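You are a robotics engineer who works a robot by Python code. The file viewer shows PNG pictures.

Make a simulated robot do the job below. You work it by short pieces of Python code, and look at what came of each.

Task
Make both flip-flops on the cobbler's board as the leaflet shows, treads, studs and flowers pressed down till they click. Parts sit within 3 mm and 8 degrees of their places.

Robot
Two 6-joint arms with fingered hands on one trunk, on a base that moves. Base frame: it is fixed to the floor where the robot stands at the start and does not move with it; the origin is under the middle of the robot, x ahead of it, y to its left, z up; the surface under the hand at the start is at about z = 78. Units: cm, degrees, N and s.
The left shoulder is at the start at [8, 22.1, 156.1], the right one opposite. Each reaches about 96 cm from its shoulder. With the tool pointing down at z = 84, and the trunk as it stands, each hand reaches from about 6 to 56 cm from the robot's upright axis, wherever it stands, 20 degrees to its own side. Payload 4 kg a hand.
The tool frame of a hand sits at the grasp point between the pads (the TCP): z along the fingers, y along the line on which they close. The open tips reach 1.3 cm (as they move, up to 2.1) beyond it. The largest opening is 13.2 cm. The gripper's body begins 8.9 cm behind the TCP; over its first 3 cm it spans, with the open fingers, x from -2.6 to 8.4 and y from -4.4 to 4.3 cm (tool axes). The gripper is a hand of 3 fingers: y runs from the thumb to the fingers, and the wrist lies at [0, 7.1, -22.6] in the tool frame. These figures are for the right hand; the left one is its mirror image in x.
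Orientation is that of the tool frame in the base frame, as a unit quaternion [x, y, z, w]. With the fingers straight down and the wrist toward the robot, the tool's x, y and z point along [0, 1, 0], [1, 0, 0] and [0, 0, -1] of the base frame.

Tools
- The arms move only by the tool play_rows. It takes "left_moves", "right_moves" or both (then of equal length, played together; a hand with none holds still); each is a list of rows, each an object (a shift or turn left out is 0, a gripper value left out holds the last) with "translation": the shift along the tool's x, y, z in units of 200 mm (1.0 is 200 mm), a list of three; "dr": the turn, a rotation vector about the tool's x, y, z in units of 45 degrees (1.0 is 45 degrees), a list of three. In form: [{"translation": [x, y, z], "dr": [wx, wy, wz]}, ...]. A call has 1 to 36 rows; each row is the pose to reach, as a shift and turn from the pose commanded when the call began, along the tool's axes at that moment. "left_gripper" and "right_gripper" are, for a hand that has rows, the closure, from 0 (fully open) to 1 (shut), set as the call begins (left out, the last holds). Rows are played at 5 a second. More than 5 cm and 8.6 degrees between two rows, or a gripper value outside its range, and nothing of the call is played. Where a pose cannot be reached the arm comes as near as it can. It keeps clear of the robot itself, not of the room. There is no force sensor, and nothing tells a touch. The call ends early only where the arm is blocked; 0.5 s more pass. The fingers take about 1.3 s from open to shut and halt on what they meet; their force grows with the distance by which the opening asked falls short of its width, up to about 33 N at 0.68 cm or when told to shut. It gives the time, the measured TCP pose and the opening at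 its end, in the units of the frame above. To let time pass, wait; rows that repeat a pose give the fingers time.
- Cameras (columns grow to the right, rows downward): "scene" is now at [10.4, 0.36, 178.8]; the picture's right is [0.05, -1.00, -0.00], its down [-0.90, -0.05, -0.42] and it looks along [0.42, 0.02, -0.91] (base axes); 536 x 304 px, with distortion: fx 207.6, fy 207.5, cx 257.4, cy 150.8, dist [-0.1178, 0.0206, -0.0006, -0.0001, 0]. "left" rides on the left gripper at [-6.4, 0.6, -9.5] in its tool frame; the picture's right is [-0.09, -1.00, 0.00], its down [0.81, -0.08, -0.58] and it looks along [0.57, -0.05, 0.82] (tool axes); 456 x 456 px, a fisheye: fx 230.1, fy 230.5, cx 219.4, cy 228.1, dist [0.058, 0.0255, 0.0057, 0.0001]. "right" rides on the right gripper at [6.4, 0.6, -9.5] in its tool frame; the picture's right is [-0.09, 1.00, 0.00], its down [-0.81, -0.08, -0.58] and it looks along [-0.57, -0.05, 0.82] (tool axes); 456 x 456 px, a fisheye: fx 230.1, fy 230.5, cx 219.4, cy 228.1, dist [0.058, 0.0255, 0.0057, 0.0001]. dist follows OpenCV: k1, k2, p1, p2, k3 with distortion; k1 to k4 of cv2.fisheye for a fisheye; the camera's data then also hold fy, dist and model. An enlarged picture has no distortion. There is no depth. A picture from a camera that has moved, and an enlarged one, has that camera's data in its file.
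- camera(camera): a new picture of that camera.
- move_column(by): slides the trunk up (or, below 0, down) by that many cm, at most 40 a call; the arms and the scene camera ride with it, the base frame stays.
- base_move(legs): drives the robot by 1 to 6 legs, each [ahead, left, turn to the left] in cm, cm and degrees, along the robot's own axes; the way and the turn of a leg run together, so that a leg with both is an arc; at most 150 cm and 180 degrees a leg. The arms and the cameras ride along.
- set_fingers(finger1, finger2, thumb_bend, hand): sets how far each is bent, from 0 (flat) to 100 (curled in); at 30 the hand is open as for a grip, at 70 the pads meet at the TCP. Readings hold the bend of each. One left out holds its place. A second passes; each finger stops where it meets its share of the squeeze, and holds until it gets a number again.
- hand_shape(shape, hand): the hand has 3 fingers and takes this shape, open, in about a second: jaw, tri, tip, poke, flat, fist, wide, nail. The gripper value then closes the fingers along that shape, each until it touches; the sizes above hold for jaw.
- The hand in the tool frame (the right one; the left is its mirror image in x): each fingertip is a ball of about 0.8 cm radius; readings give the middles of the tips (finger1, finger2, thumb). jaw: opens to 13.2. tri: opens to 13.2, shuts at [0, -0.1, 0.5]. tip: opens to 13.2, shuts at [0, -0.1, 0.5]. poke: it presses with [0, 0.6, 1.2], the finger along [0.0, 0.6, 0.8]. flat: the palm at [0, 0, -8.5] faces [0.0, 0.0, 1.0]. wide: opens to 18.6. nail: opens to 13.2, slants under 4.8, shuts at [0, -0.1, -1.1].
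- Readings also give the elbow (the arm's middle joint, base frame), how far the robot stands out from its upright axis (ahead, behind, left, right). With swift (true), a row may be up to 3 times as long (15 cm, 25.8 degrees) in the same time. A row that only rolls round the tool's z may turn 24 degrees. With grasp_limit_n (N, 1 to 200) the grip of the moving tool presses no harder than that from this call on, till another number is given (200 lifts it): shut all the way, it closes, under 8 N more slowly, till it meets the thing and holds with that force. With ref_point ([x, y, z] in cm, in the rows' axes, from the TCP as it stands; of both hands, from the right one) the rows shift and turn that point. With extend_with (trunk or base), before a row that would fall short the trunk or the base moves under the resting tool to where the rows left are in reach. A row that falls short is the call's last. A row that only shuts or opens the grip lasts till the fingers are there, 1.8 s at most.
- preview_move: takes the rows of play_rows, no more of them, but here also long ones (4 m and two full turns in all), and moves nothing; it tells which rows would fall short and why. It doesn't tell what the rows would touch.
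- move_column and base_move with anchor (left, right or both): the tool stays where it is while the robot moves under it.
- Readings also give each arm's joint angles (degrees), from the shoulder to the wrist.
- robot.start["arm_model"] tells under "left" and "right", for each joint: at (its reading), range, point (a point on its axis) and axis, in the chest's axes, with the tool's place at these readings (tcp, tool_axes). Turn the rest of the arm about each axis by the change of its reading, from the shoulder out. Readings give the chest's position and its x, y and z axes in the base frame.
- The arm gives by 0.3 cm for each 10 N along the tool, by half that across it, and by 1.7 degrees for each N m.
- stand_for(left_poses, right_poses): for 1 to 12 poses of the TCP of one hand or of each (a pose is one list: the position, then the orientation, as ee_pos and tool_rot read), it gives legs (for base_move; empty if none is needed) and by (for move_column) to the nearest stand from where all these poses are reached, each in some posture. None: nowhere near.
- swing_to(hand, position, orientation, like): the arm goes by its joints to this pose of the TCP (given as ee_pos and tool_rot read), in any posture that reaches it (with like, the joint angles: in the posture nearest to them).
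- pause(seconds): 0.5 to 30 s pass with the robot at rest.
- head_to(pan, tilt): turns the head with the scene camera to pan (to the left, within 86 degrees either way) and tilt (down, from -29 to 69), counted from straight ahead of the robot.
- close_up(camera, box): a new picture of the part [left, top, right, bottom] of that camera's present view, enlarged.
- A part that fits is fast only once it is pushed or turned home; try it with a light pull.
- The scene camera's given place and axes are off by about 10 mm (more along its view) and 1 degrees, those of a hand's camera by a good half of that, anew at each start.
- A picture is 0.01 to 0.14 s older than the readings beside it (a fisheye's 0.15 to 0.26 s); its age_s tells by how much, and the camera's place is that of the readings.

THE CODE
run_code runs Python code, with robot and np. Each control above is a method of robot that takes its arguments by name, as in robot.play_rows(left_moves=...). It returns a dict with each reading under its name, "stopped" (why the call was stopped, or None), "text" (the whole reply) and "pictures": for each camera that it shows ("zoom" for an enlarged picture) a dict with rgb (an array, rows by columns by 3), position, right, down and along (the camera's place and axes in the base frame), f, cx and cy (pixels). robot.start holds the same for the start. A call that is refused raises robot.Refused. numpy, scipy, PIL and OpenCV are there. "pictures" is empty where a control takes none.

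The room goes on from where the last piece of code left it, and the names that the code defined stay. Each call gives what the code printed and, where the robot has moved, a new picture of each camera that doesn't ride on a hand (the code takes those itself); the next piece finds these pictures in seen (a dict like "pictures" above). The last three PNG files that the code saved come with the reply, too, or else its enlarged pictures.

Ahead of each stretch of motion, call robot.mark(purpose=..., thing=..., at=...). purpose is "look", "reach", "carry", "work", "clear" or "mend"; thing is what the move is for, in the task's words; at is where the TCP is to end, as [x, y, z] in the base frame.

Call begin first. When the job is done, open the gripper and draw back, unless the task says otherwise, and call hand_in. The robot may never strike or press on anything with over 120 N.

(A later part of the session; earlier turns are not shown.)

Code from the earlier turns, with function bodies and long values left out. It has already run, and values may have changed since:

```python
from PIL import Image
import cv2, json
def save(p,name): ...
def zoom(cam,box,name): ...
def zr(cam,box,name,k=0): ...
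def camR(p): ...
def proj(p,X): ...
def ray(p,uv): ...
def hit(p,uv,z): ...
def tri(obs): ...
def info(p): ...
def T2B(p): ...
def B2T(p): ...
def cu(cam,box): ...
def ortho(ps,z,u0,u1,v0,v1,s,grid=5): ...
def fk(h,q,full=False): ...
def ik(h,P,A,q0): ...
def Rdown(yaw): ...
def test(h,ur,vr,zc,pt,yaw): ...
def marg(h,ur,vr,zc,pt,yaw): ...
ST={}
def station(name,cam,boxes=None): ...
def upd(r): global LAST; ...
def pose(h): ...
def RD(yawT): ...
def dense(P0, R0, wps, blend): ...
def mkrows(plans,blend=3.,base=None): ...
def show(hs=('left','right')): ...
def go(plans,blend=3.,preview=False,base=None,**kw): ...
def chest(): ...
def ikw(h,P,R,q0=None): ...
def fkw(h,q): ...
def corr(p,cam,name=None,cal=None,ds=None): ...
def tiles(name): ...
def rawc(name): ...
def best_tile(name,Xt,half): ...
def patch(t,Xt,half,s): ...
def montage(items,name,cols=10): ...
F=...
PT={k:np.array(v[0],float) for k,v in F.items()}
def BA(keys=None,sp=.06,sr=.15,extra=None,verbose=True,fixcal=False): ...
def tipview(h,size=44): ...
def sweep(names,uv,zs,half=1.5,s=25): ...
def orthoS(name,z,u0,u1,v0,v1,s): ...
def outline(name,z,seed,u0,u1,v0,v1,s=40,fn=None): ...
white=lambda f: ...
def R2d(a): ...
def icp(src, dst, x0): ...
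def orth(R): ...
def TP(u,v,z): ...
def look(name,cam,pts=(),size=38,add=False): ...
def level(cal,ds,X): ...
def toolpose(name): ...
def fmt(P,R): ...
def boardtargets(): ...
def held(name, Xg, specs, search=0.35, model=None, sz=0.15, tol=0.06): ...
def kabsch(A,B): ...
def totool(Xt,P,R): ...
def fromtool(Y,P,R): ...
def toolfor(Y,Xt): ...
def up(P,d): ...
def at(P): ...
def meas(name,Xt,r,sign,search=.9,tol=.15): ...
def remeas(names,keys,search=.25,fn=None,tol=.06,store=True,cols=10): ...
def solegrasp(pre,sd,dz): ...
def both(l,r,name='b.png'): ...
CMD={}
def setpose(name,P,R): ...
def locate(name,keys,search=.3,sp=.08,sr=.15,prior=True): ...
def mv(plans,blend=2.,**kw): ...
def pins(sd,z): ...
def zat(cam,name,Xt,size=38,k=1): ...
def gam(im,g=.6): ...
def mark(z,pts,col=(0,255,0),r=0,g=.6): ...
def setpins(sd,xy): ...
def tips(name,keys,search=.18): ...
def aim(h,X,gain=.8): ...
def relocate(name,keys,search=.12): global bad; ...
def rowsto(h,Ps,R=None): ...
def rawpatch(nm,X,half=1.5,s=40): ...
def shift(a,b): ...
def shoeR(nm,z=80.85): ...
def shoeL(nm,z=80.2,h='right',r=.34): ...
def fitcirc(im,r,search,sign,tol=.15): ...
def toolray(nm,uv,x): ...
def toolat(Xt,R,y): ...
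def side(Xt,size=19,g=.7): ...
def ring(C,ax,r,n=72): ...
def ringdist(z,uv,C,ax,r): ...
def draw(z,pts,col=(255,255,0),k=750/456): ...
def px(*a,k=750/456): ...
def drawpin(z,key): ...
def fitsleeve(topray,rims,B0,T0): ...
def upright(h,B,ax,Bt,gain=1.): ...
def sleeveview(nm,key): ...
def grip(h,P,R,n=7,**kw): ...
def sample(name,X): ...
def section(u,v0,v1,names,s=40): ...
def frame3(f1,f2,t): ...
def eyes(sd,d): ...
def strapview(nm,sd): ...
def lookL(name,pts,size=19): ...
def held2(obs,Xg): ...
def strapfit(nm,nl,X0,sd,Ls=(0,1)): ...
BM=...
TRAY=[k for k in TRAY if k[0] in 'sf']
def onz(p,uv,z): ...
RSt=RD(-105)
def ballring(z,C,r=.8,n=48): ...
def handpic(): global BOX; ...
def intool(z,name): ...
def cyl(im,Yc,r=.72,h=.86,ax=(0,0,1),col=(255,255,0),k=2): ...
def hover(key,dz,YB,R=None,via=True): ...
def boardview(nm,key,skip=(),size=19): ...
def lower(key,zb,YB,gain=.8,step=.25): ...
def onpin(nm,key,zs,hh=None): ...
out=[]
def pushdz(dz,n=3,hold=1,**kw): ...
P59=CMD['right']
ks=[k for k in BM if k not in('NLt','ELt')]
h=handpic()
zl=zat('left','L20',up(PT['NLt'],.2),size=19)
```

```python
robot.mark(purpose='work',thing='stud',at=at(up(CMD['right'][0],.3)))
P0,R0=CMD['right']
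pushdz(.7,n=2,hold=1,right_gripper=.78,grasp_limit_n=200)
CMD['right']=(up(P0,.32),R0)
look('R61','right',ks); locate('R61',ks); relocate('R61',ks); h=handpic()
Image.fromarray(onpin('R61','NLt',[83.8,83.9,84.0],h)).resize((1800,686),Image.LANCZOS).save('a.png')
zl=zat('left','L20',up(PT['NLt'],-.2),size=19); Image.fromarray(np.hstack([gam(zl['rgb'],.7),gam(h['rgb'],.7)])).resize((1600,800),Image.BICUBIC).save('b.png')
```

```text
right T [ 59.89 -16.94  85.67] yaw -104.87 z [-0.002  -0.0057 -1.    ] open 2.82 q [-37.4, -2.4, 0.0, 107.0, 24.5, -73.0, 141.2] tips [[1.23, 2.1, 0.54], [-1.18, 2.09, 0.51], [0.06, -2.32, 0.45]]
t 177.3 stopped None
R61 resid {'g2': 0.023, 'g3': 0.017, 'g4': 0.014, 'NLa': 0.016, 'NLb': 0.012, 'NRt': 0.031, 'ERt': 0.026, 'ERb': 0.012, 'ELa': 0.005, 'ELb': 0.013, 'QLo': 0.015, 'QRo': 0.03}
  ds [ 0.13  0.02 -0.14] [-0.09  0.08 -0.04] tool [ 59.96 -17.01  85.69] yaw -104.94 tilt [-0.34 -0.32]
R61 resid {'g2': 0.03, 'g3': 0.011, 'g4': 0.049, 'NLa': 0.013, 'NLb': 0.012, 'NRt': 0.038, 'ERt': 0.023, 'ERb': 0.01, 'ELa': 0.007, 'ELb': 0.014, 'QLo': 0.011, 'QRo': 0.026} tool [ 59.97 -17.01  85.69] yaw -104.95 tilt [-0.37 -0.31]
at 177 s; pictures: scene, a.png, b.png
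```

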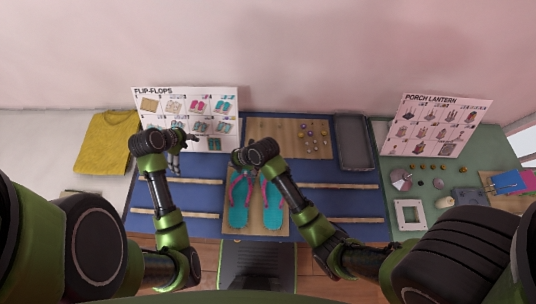

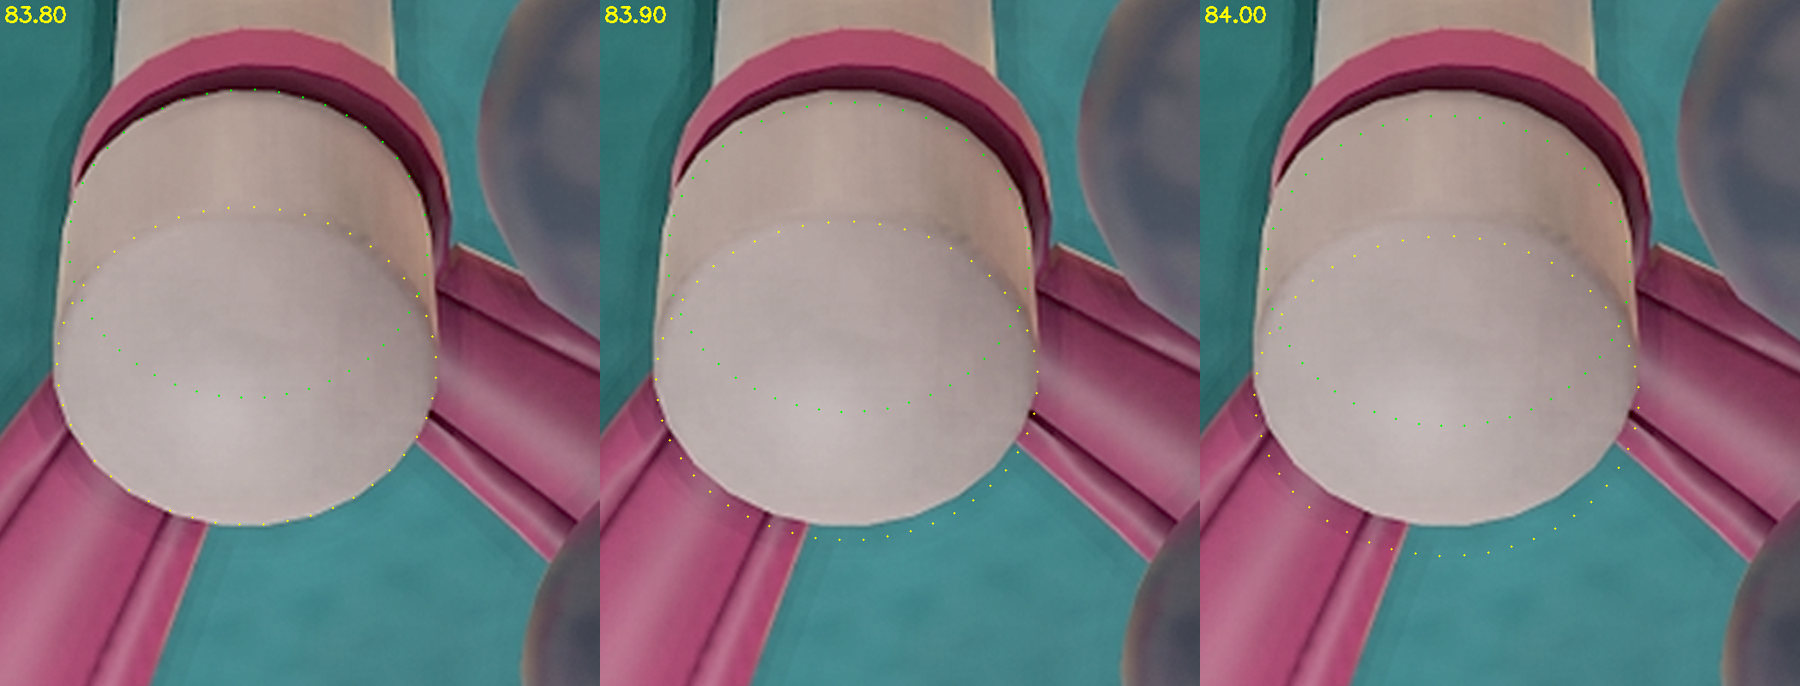

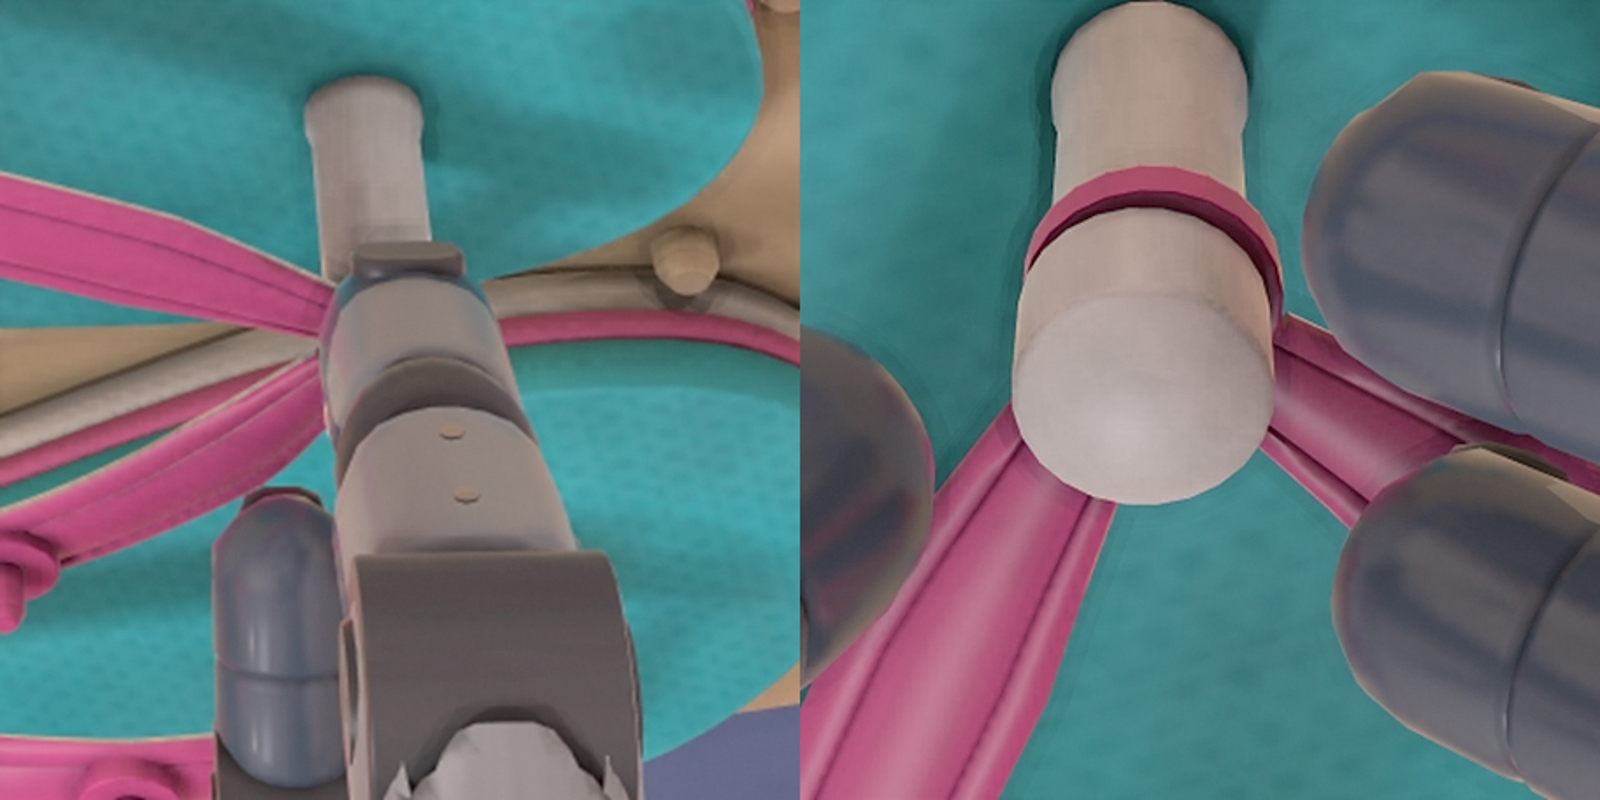

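```python
m=meas('R53',PT['ELt'],.72,-1,search=.2,tol=.1); print(m['X'].round(3),m['r'],m['ok'])
for nm in ('R53','R52'):
  for k in('ELa','ELb','ELt','ERt'):
    m=meas(nm,PT[k],.72,'c',search=.2,tol=.1); m2=meas(nm,PT[k],.345,1,search=.2,tol=.1)
    if m: print(nm,k,m['X'].round(3),round(m['r'],3),m['ok'],m2['X'].round(3))
out=[]
for nm,zs in (('R53',[83.8]),('R61',[83.8,83.7])):
    for zz in zs:
        if nm=='R61': z=zat('right',nm,PT['ELt'],size=22)
        else: z=dict(best_tile(nm,PT['ELt'],1.)[2])
        z.pop('big',None)
        C=np.array([*PT['ELt'][:2],zz]); draw(z,ring(C,[0,0,1],.72,48)); draw(z,ring(up(C,-.3),[0,0,1],.72,48),(0,255,0))
        if nm=='R53':
            q=(proj(z,T2B(C))*750/456).astype(int); big=np.pad(z['big'],((200,200),(200,200),(0,0))); out.append(cv2.resize(big[q[1]:q[1]+400,q[0]:q[0]+400],(600,600),interpolation=cv2.INTER_CUBIC))
        else: out.append(cv2.resize(z['big'],(600,600),interpolation=cv2.INTER_AREA))
Image.fromarray(np.hstack(out)).save('c.png')
```

```text
[ 59.894 -17.1    83.8  ] 0.7228941196812844 True
Traceback (most recent call last):
  File "code28", line 4, in meas
    m=_meas(name,Xt,r,sign,search,tol)
  File "code16", line 56, in meas
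    cx,cy,rr,q=fitcirc(im,r*s,int(search*s),sign,tol)
               ~~~~~~~^^^^^^^^^^^^^^^^^^^^^^^^^^^^^^^
  File "code60", line 14, in fitcirc
    sc=np.log1p(resp(x,y,ca,sa,tang=True)/.35).mean(-1); i,j=np.unravel_index(sc.argmax(),sc.shape)
                ~~~~^^^^^^^^^^^^^^^^^^^^^
  File "code60", line 9, in resp
    v=np.linalg.norm(v,axis=-1)/1.7 if sign==0 else np.maximum(sign*v.mean(-1),0)
                                                               ~~~~^~~~~~~~~~~
numpy._core._exceptions._UFuncNoLoopError: ufunc 'multiply' did not contain a loop with signature matching types (dtype('<U1'), dtype('float64')) -> None
at 177 s; pictures: none, as the robot has not moved
```

```python
for nm in ('R53',):
  for k in('ELa','ELb','ELt','ERt'):
    m=meas(nm,PT[k],.72,0,search=.2,tol=.1); m2=meas(nm,PT[k],.345,1,search=.2,tol=.1)
    if m: print(nm,k,m['X'].round(3),round(m['r'],3),m['ok'],m2['X'].round(3))
out=[]
for nm,zs in (('R53',[83.8]),('R61',[83.8,83.7])):
    for zz in zs:
        if nm=='R61': z=zat('right',nm,PT['ELt'],size=22)
        else: z=dict(best_tile(nm,PT['ELt'],1.)[2])
        z.pop('big',None)
        C=np.array([59.9,-17.09,zz]); draw(z,ring(C,[0,0,1],.72,48)); draw(z,ring(up(C,-.3),[0,0,1],.72,48),(0,255,0))
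        if nm=='R53':
            q=(proj(z,T2B(C))*750/456).astype(int); big=np.pad(z['big'],((200,200),(200,200),(0,0))); out.append(cv2.resize(big[q[1]:q[1]+400,q[0]:q[0]+400],(600,600),interpolation=cv2.INTER_CUBIC))
        else: out.append(cv2.resize(z['big'],(600,600),interpolation=cv2.INTER_AREA))
Image.fromarray(np.hstack(out)).save('c.png')
```

```text
R53 ELa [ 47.227 -12.429  81.2  ] 0.748 True [ 47.235 -12.439  81.2  ]
R53 ELb [ 47.313 -17.917  81.2  ] 0.746 True [ 47.313 -17.92   81.2  ]
R53 ELt [ 59.902 -17.101  83.8  ] 0.738 True [ 59.908 -17.081  83.8  ]
R53 ERt [ 59.825 -26.815  83.782] 0.739 True [ 59.821 -26.807  83.782]
at 177 s; pictures: c.png
```

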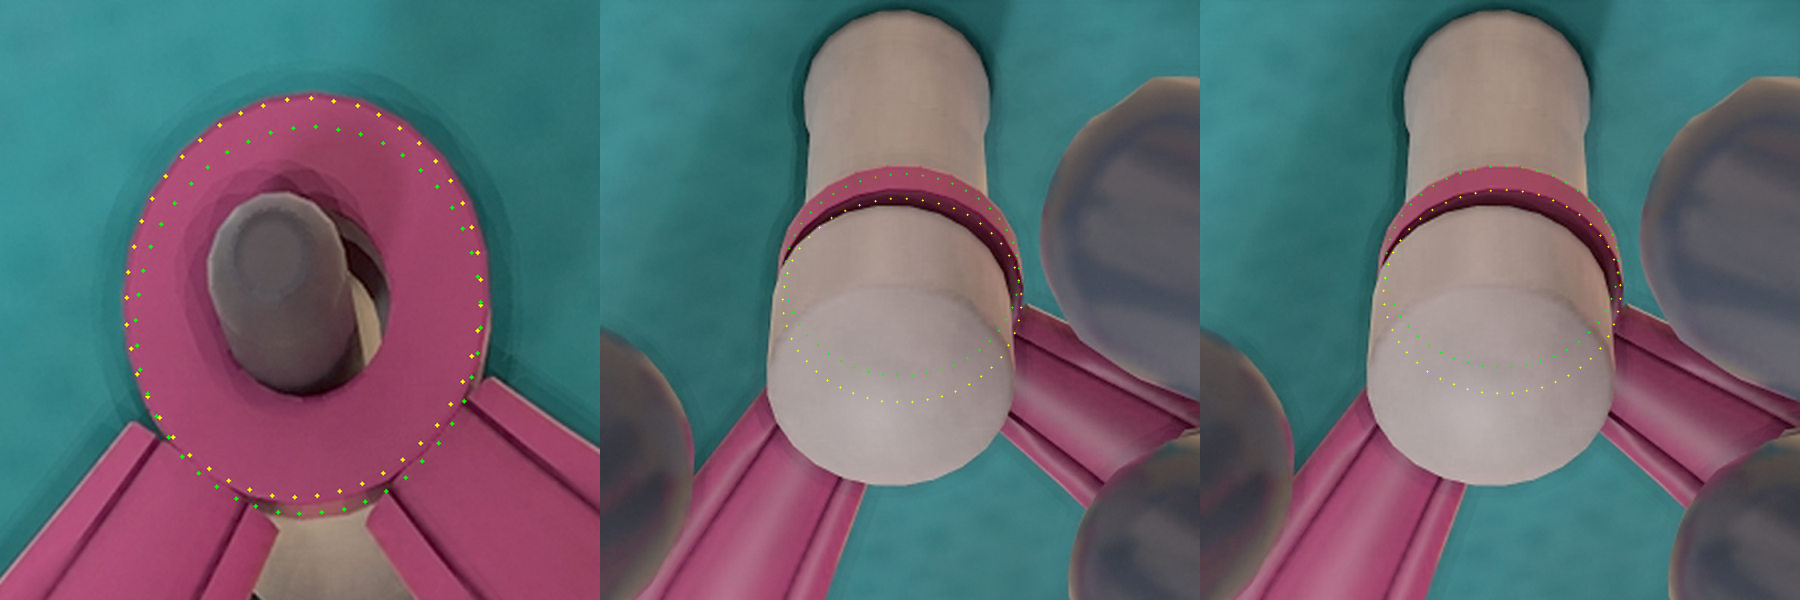

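```python
def rowsdz(ds,shift=(0,0,0),**kw):
    P0,R0=CMD['right']; Ps=[up(P0,d)+T2B(np.array(shift,float)) for d in ds]
    r=upd(robot.play_rows(right_moves=rowsto('right',Ps),**kw)); CMD['right']=(Ps[-1],R0); show(['right']); return r
robot.mark(purpose='work',thing='stud',at=at(CMD['right'][0]))
rowsdz([-.3,-.42,-.42,-.42,-.42,-.42,-.2,0.,.1],shift=(0.03,.14,0),right_gripper=1.,grasp_limit_n=4)
look('R62','right',ks); locate('R62',ks); relocate('R62',ks); h=handpic()
Image.fromarray(onpin('R62','NLt',[83.8,84.0,84.3],h)).resize((1800,686),Image.LANCZOS).save('a.png')
zl=zat('left','L20',up(PT['NLt'],-.2),size=19); Image.fromarray(np.hstack([gam(zl['rgb'],.7),gam(h['rgb'],.7)])).resize((1600,800),Image.BICUBIC).save('b.png')
```

```text
right T [ 59.85 -16.69  85.78] yaw -104.87 z [-0.002  -0.0057 -1.    ] open 0.13 q [-37.6, -2.1, 0.0, 106.9, 24.4, -73.1, 141.4] tips [[1.18, 0.44, 0.39], [-1.17, 0.82, 0.4], [-0.01, -0.75, 0.32]]
t 179.8 stopped None
R62 resid {'g2': 0.018, 'g3': 0.022, 'g4': 0.021, 'g5': 0.046, 'NLa': 0.017, 'NLb': 0.02, 'NRt': 0.033, 'NRb': 0.016, 'ERt': 0.029, 'ERb': 0.021, 'ELa': 0.008, 'ELb': 0.011, 'QLo': 0.008, 'QLi': 0.162, 'QRi': 0.017, 'QRo': 0.024}
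  ds [ 0.06 -0.05 -0.1 ] [-0.15  0.2  -0.05] tool [ 60.04 -16.8   85.79] yaw -104.96 tilt [-0.41 -0.28]
R62 resid {'g2': 0.015, 'g3': 0.022, 'g4': 0.013, 'NLa': 0.017, 'NLb': 0.021, 'NRt': 0.041, 'NRb': 0.014, 'ERt': 0.037, 'ERb': 0.02, 'ELa': 0.007, 'ELb': 0.01, 'QLo': 0.005, 'QLi': 0.043, 'QRi': 0.011, 'QRo': 0.017} tool [ 60.05 -16.8   85.78] yaw -104.94 tilt [-0.45 -0.3 ]
at 180 s; pictures: scene, a.png, b.png
```

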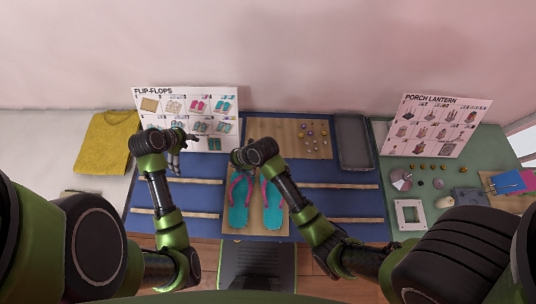

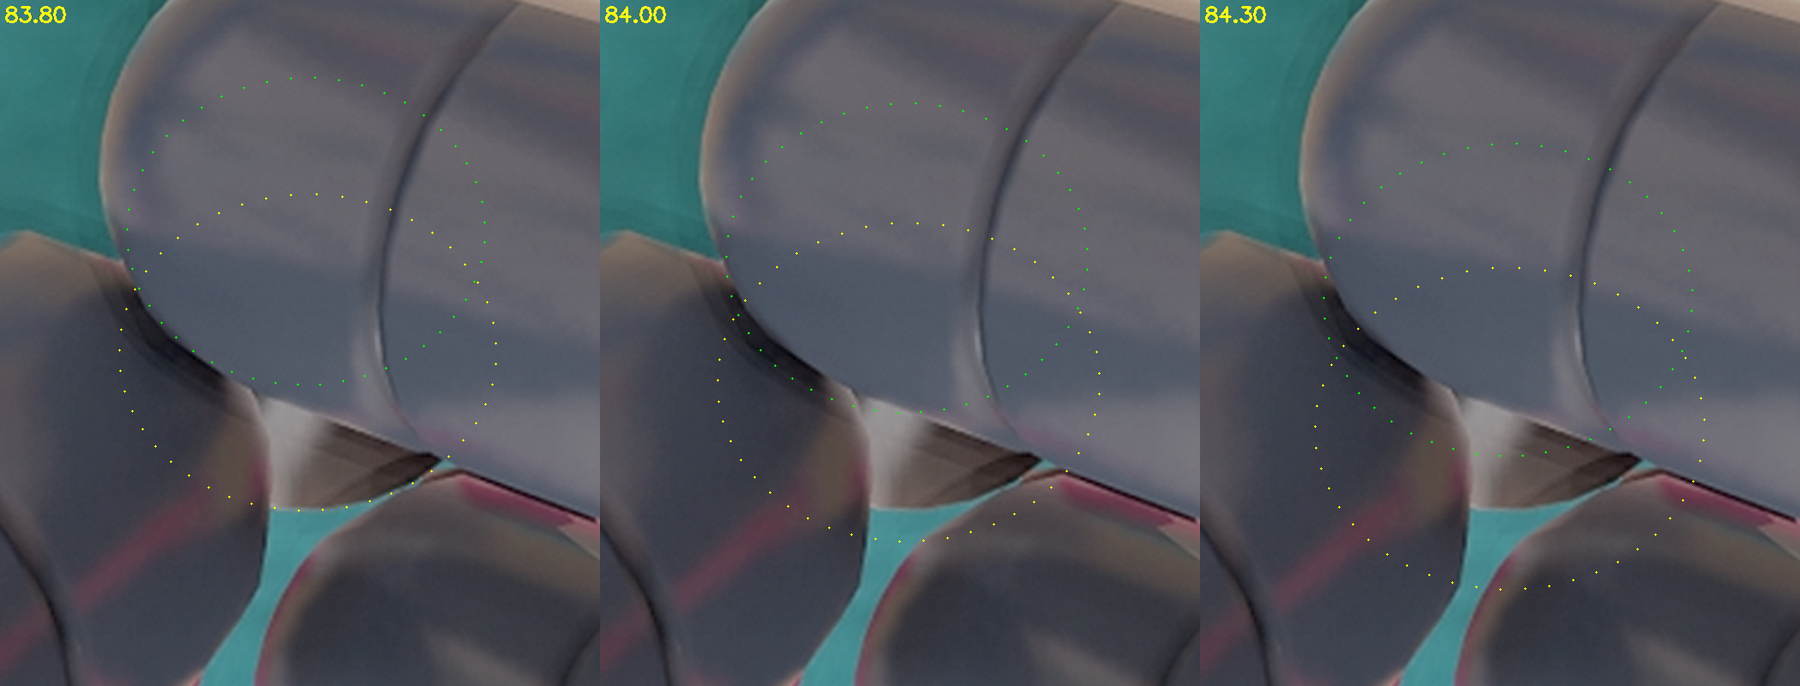

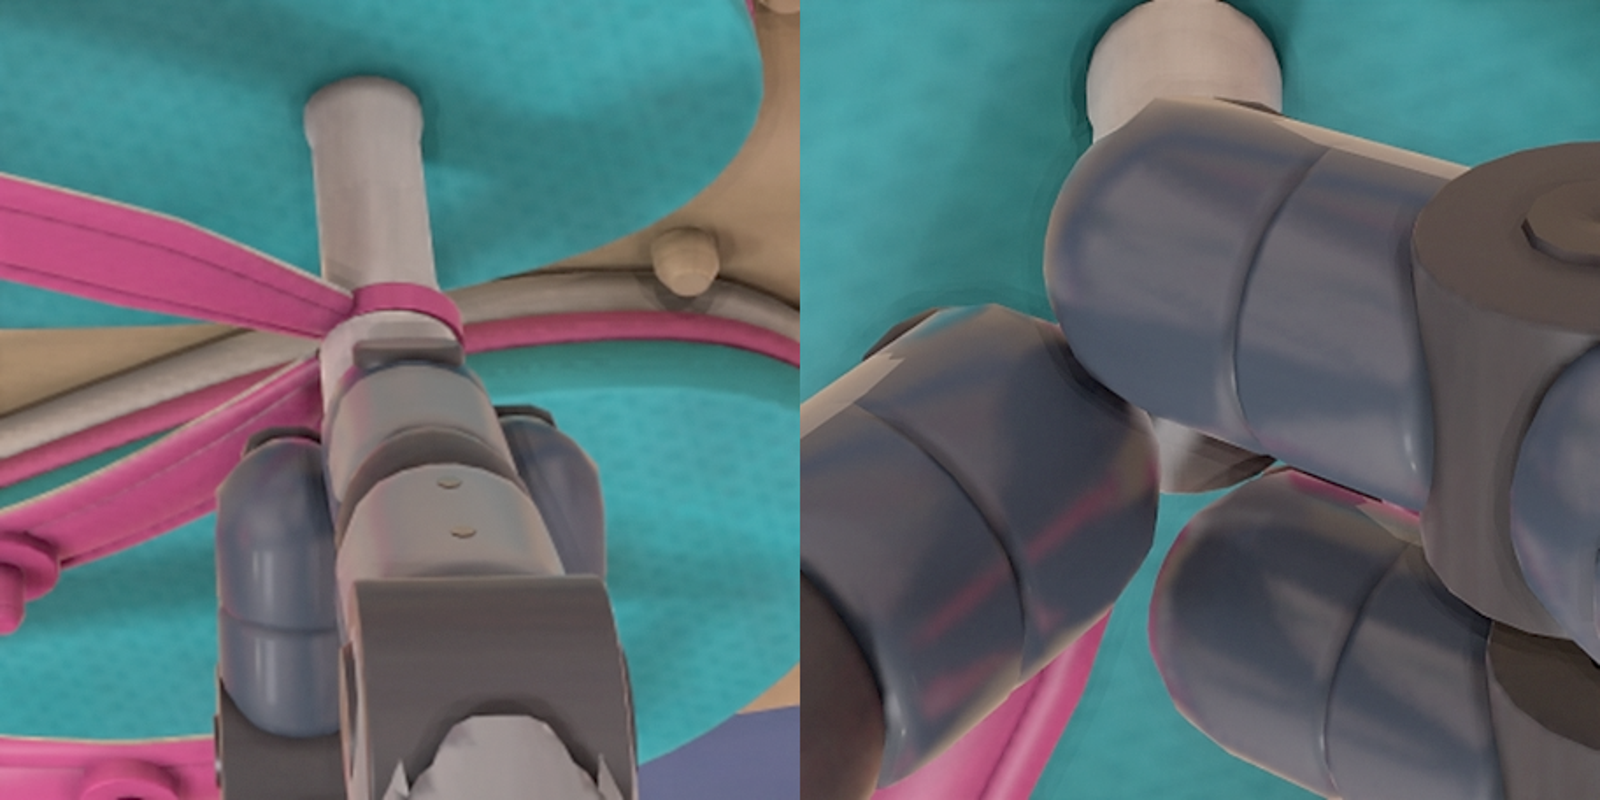

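```python
zl_before=zat('left','L20',up(PT['NLt'],-.6),size=10)
P0,R0=CMD['right']
robot.mark(purpose='work',thing='stud',at=at(up(P0,-.4)))
rowsdz([-.15,-.45,-.8,-1.15],shift=(-.08,-.15,0),right_gripper=.96,grasp_limit_n=200)
Pc=CMD['right'][0]
CMD['right']=(up(Pc,.75),R0)
look('R63','right',ks); locate('R63',ks); relocate('R63',ks); h=handpic(); print('force',(CMD['right'][0]-Pc)[2]/.03); CMD['right']=(Pc,R0)
zl=zat('left','L20',up(PT['NLt'],-.6),size=10); Image.fromarray(np.hstack([gam(zl_before['rgb'],.7),gam(zl['rgb'],.7),gam(h['rgb'],.7)])).resize((1800,600),Image.BICUBIC).save('b.png')
```

```text
right T [ 59.96 -17.08  84.94] yaw -104.87 z [-0.0039 -0.005  -1.    ] open 0.67 q [-37.4, -2.5, 0.0, 105.8, 24.7, -72.0, 140.6] tips [[1.22, 1.04, 0.49], [-1.19, 0.91, 0.35], [-0.02, -1.49, 0.45]]
t 181.1 stopped None
R63 resid {'g2': 0.029, 'g3': 0.025, 'g4': 0.007, 'g5': 0.06, 'NRt': 0.012, 'ERt': 0.041, 'ERb': 0.012}
  ds [ 0.04 -0.1  -0.07] [-0.07  0.13 -0.08] tool [ 59.97 -17.03  85.  ] yaw -104.97 tilt [-0.26 -0.2 ]
R63 resid {'g2': 0.018, 'g3': 0.013, 'g4': 0.029, 'NLa': 0.266, 'NLb': 0.263, 'NRt': 0.005, 'ERt': 0.037, 'ELb': 0.15, 'QLo': 0.163, 'QRi': 0.273} tool [ 59.95 -17.03  84.97] yaw -105.05 tilt [-0.26 -0.22]
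force 11.347032828536404
at 182 s; pictures: scene, b.png
```

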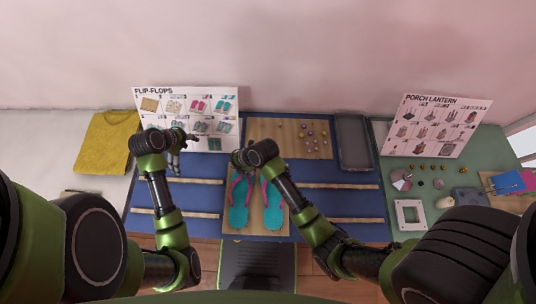

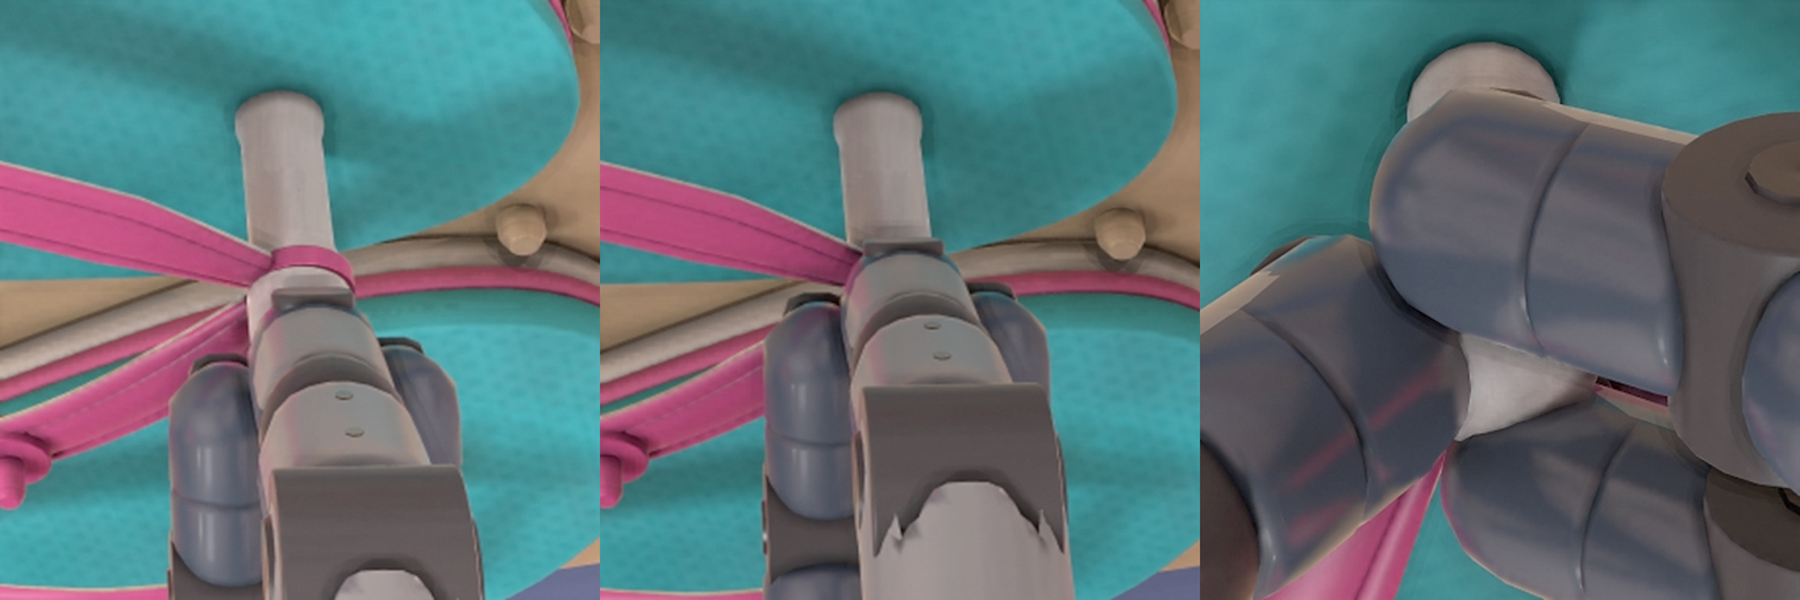

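```python
CMD['right']=(up(Pc,.5),R0)
look('R64','right',ks); locate('R64',ks); relocate('R64',ks); h=handpic(); print('force',(CMD['right'][0]-Pc)[2]/.03); Pact=CMD['right'][0]; CMD['right']=(Pc,R0)
print(robot.camera(camera='right')['text'])
zl=zat('left','L20',up(PT['NLt'],-.6),size=10); Image.fromarray(np.hstack([gam(zl_before['rgb'],.7),gam(zl['rgb'],.7),gam(h['rgb'],.7)])).resize((1800,600),Image.BICUBIC).save('b.png')
Image.fromarray(onpin('R64','NLt',[83.6,83.7,83.8],h)).resize((1800,686),Image.LANCZOS).save('a.png')
```

```text
R64 resid {'g2': 0.038, 'g3': 0.024, 'g4': 0.007, 'g5': 0.037, 'NRt': 0.029, 'ERt': 0.023, 'ERb': 0.066, 'ELa': 0.013, 'ELb': 0.033, 'QLo': 0.053}
  ds [ 0.08 -0.06 -0.08] [-0.18  0.12  0.24] tool [ 59.97 -16.8   84.83] yaw -104.67 tilt [-0.32 -0.25]
R64 resid {'g2': 0.011, 'g3': 0.008, 'g4': 0.02, 'g5': 0.03, 'NLa': 0.052, 'NLb': 0.021, 'NRt': 0.024, 'NRb': 0.018, 'ERt': 0.039, 'ERb': 0.014, 'ELa': 0.086, 'ELb': 0.097, 'QLo': 0.101, 'QRi': 0.017, 'QRo': 0.019} tool [ 60.   -16.77  84.84] yaw -104.86 tilt [-0.37 -0.26]
force 6.83660518069947
taken
at 182 s; pictures: b.png, a.png
```

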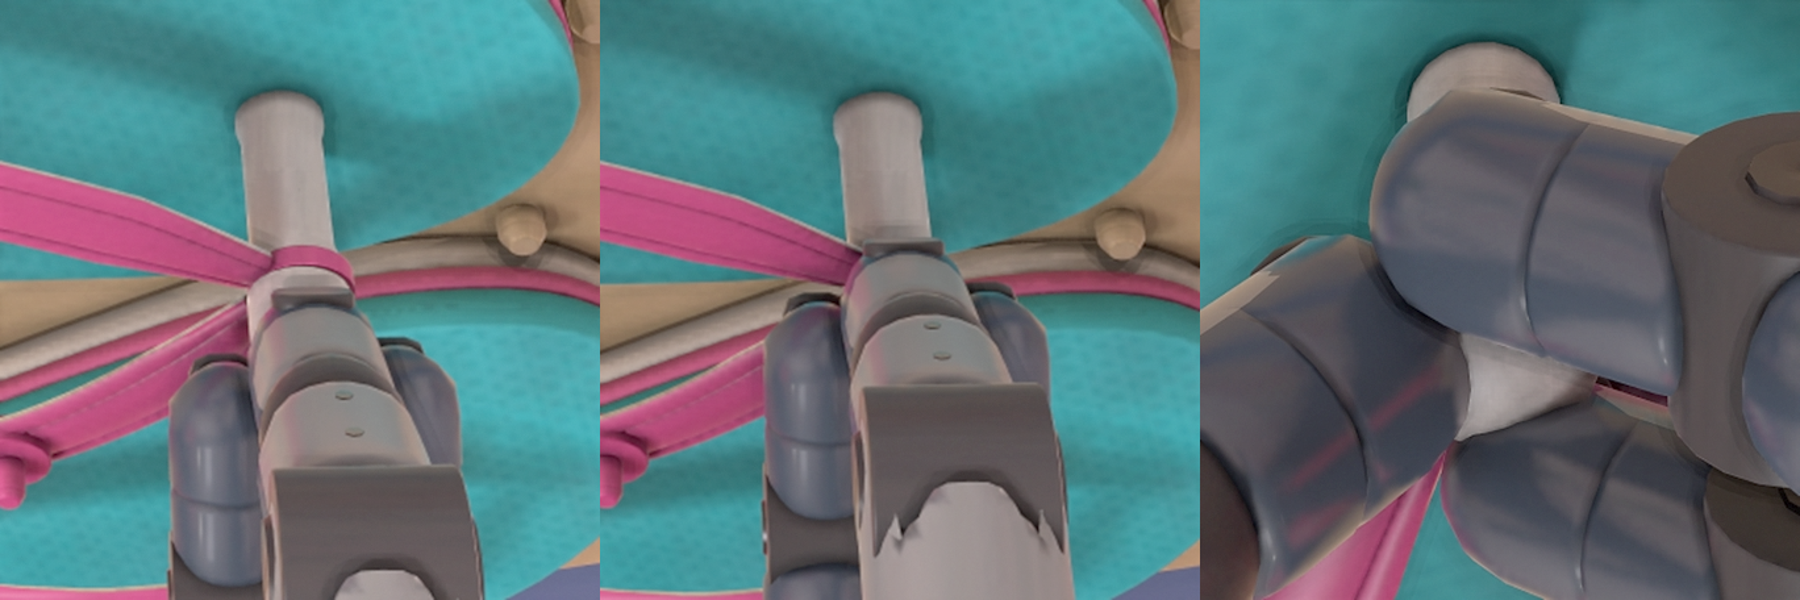

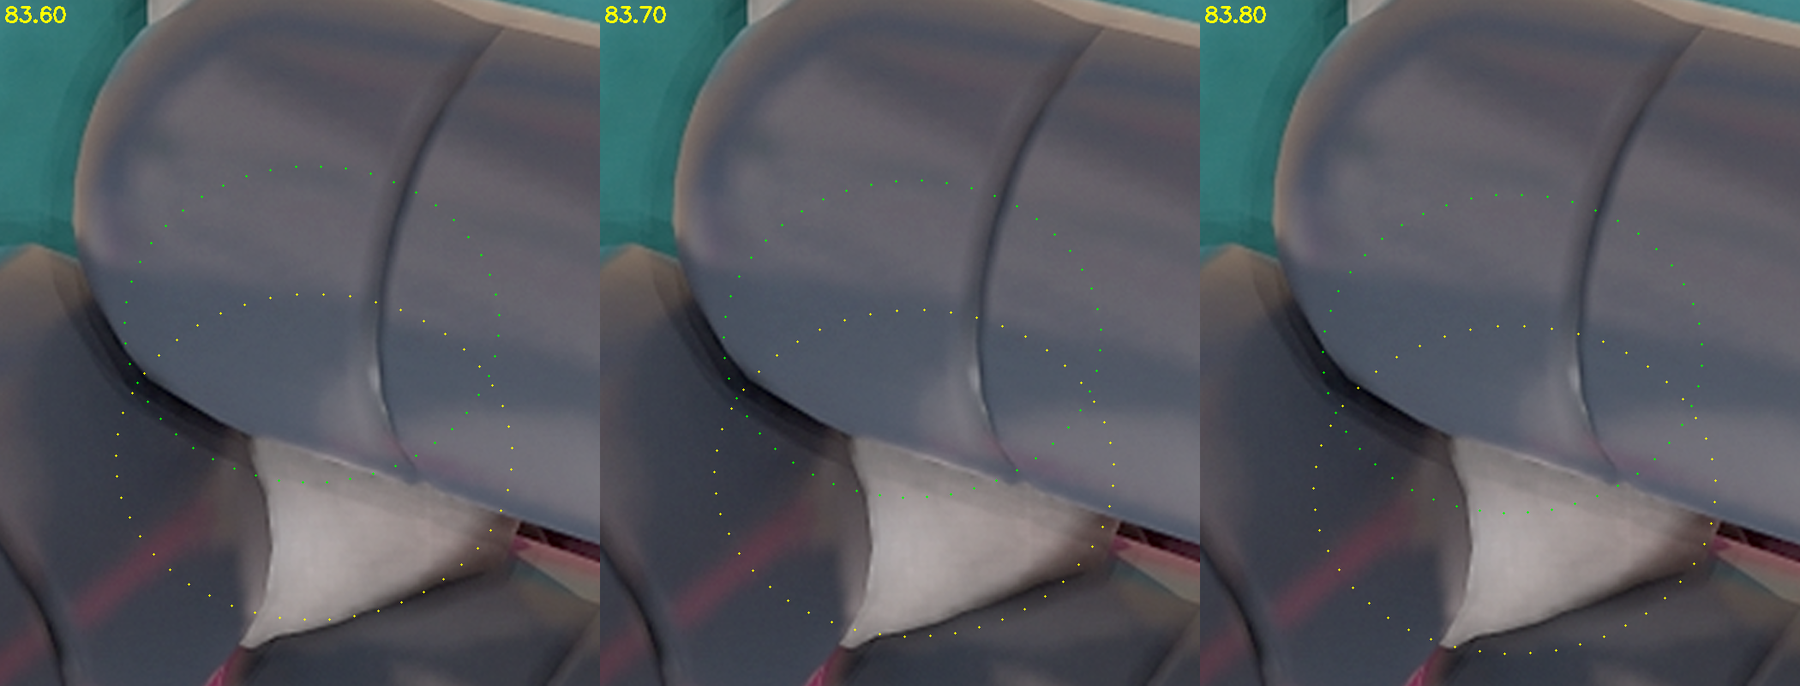

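```python
robot.mark(purpose='clear',thing='stud',at=at(up(Pc,2.6)))
rowsdz([.1,.3,.9,1.8,2.6],right_gripper=.82,grasp_limit_n=200)
look('R65','right',ks); locate('R65',ks); its=relocate('R65',ks); h=handpic()
zl=zat('left','L20',up(PT['NLt'],-.6),size=10); z=zat('right','R65',up(PT['NLt'],-.5),size=25)
B=np.array([*PT['NLt'][:2],83.8]); draw(z,ring(B,[0,0,1],.7,36),(0,255,0)); draw(z,ring(up(B,.87),[0,0,1],.7,36))
Image.fromarray(np.hstack([cv2.resize(gam(zl['rgb'],.7)[120:340,120:340],(750,750),interpolation=cv2.INTER_CUBIC),z['big']])).save('b.png')
```

```text
right T [ 59.94 -16.81  87.23] yaw -104.87 z [-0.0039 -0.005  -1.    ] open 2.3 q [-37.5, -2.1, 0.0, 109.2, 24.2, -75.2, 142.3] tips [[1.19, 2.02, 0.55], [-1.19, 1.92, 0.49], [0.02, -2.07, 0.5]]
t 184.2 stopped None
R65 resid {'g2': 0.013, 'g3': 0.003, 'g4': 0.016, 'g5': 0.063, 'NRt': 0.022, 'ERt': 0.027}
  ds [ 0.1  -0.09 -0.35] [-0.13  0.12  0.16] tool [ 59.94 -17.    86.95] yaw -104.87 tilt [-0.32 -0.25]
R65 resid {'g2': 0.013, 'g3': 0.013, 'g4': 0.012, 'NLa': 0.044, 'NLb': 0.013, 'NRt': 0.018, 'NRb': 0.025, 'ERt': 0.033, 'ERb': 0.011, 'ELa': 0.075, 'ELb': 0.086, 'QLo': 0.072, 'QRo': 0.037} tool [ 59.92 -17.01  86.88] yaw -104.92 tilt [-0.28 -0.29]
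at 184 s; pictures: scene, b.png
```

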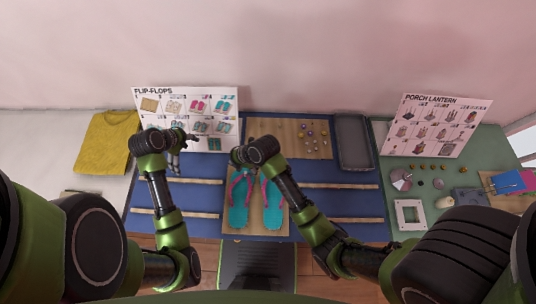

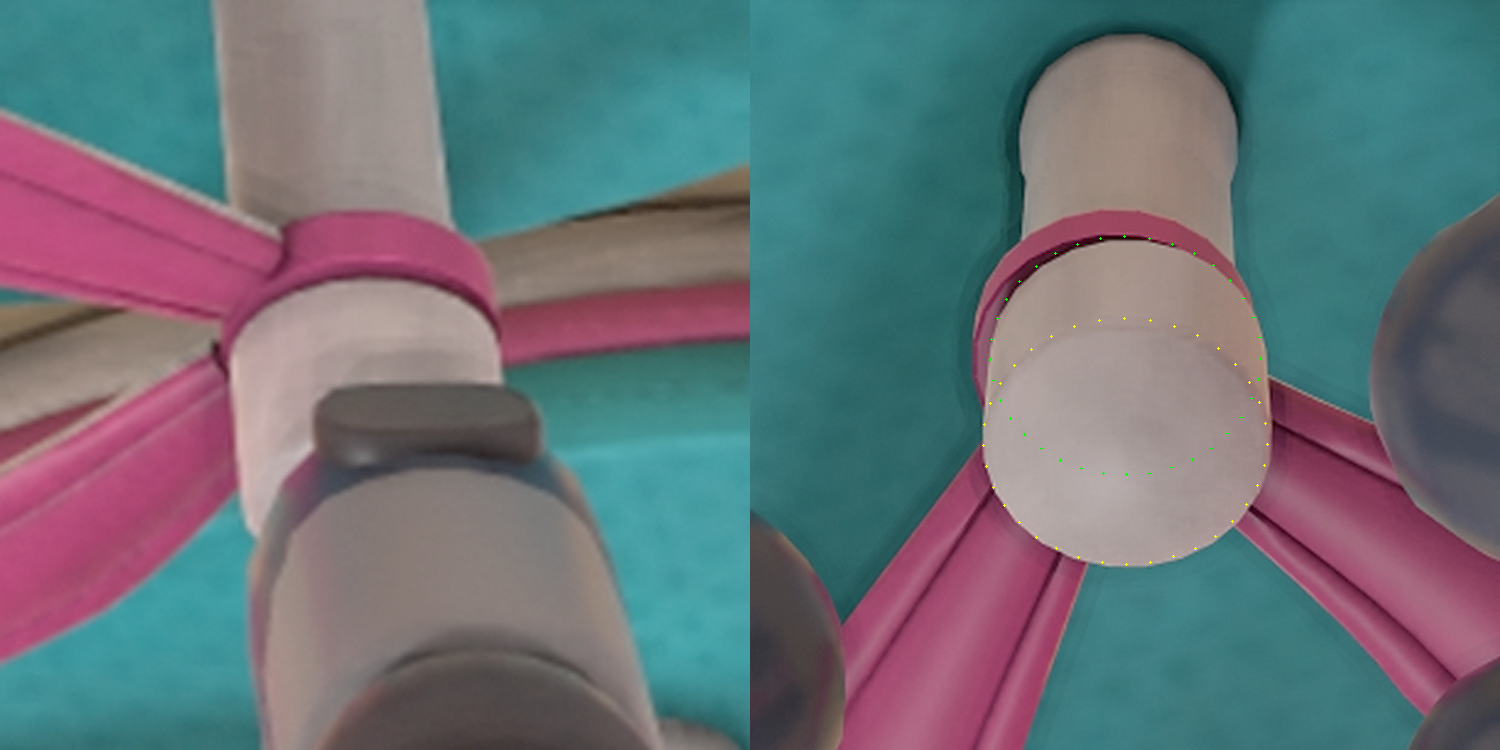

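```python
FIX=[k for k in BM if k[0] in 'gN' or k[:2] in('ER','QR')]
ks=[k for k in FIX if k!='NLt']
print(fmt(*pose('right')),ST['R65']['raw'].get('age_s'))
look('R66','right',BM); print(ST['R66']['raw'].get('age_s'),ST['R66']['raw']['position']-ST['R65']['raw']['position'])
locate('R66',ks); its=relocate('R66',ks)
for k in('ELa','ELb','QLo','QLi'):
    m=meas('R66',PT[k],*F[k][1:],search=.2,tol=.08); print(k,(m['X']-PT[k]).round(2),m['ok']); its.append((k,m['vis']))
m=meas('R66',[*PT['NLt'][:2],84.67],.7,0,search=.2,tol=.05); print(m['X'].round(2),m['r']); its.append(('stud',m['vis']))
montage(its,'a.png',10)
```

```text
[ 59.94 -16.81  87.23] yaw -104.87 tilt [-0.22 -0.29] 0.241
0.241 [0. 0. 0.]
R66 resid {'g2': 0.012, 'g3': 0.015, 'g4': 0.016, 'NLa': 0.028, 'NLb': 0.01, 'NRt': 0.017, 'ERt': 0.033, 'ERb': 0.014, 'QRo': 0.043}
  ds [ 0.07 -0.11 -0.37] [-0.08  0.02  0.09] tool [ 59.93 -17.01  86.91] yaw -104.94 tilt [-0.21 -0.25]
R66 resid {'g2': 0.01, 'g3': 0.014, 'g4': 0.014, 'NLa': 0.031, 'NLb': 0.012, 'NRt': 0.016, 'ERt': 0.032, 'ERb': 0.018, 'QRo': 0.042} tool [ 59.93 -17.01  86.91] yaw -104.93 tilt [-0.22 -0.26]
ELa [-0.05  0.1   0.  ] True
ELb [-0.02  0.1   0.  ] True
QLo [-0.08  0.14  0.  ] True
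QLi [-0.14  0.21  0.  ] False
[ 59.87 -17.01  84.67] 0.697609800127688
at 184 s; pictures: a.png
```

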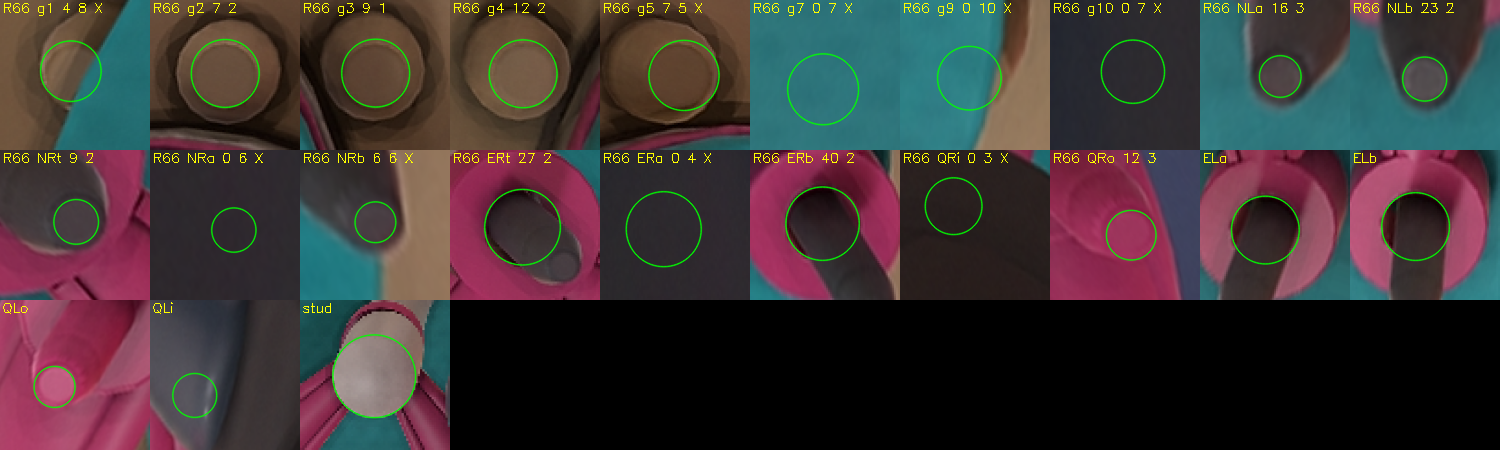

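```python
CMD['right']=(up(Pc,2.6),R0)
PT['TLt']=np.array([59.87,-17.01,84.67]); F['TLt']=(None,.70,0)
for k,d in(('ELa',(-.05,.1)),('ELb',(-.02,.1)),('QLo',(-.08,.13)),('QLi',(-.05,.13))): PT[k]=PT[k]+[*d,0]
FIX=[k for k in FIX if k not in('NLt','g7','g9','g1')]+['TLt']
TRAY.remove('s1')
def mvs(wps,blend=2.,hold=1,**kw):
    rows=mkrows({'right':wps},blend,{'right':CMD['right']})['right_moves']; rows=rows+[rows[-1]]*hold
    r=upd(robot.play_rows(right_moves=rows,**kw)); CMD['right']=(np.array(wps[-1][0],float),wps[-1][1]); print(len(rows),'rows'); show(['right']); return r
def newst():
    global NST; NST+=1; return 'R%d'%NST
NST=66
def fix(keys,extra=(),mont=True):
    nm=newst(); look(nm,'right',list(keys)+list(extra)); locate(nm,keys); its=relocate(nm,keys)
    if mont: montage(its,'m.png',12)
    return nm
YS=np.array([-.1,.3,0.])
def totray(key,R,closure,zh=81.4,Y=YS,zt=88.5):
    P0,R0=CMD['right']; Ph=toolat([*PT[key][:2],zh],R,Y)
    robot.mark(purpose='reach',thing='stud' if key[0]=='s' else 'flower',at=at(Ph))
    w=[]
    if P0[2]<zt-.3: w.append((np.array([P0[0],P0[1],zt]),R0,3.))
    w+=[(np.array([Ph[0],Ph[1],max(zt-2.5,zh+3)]),R,4.),(Ph,R,1.4)]
    mvs(w,blend=3.,right_gripper=closure,grasp_limit_n=200)
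    return fix(TRAY)
def descend(key,R,zg,Y=YS):
    Pg=toolat([*PT[key][:2],zg],R,Y); robot.mark(purpose='reach',thing='stud' if key[0]=='s' else 'flower',at=at(Pg))
    mvs([(Pg,R,.6)],hold=0)
nm=totray('s3',RSt,.83)
print(totool(PT['s3'],*CMD['right']).round(2))
z=zat('right',nm,PT['s3'],size=90); Image.fromarray(gam(z['rgb'],.75)).resize((700,700),Image.BICUBIC).save('b.png')
```

```text
15 rows
right T [ 74.17 -47.54  81.52] yaw -104.98 z [ 0.0013  0.0038 -1.    ] open 2.15 q [11.0, 9.1, 0.0, 86.5, 40.1, -92.1, 96.0] tips [[1.22, 1.88, 0.54], [-1.19, 1.92, 0.49], [0.02, -2.06, 0.42]]
t 187.4 stopped None
R67 resid {'s3': 0.01, 's4': 0.008, 's5': 0.013, 's6': 0.007, 'fy1': 0.018, 'fy2': 0.018, 'fp1': 0.006}
  ds [ 0.18 -0.02  0.3 ] [0.01 0.08 0.02] tool [ 74.25 -47.53  81.94] yaw -104.87 tilt [0.05 0.19]
R67 resid {'s3': 0.005, 's4': 0.003, 's5': 0.019, 's6': 0.006, 'fy1': 0.011, 'fy2': 0.016, 'fp1': 0.007} tool [ 74.25 -47.53  81.95] yaw -104.87 tilt [0.06 0.2 ]
[-0.05  0.24  2.51]
at 187 s; pictures: scene, m.png, b.png
```

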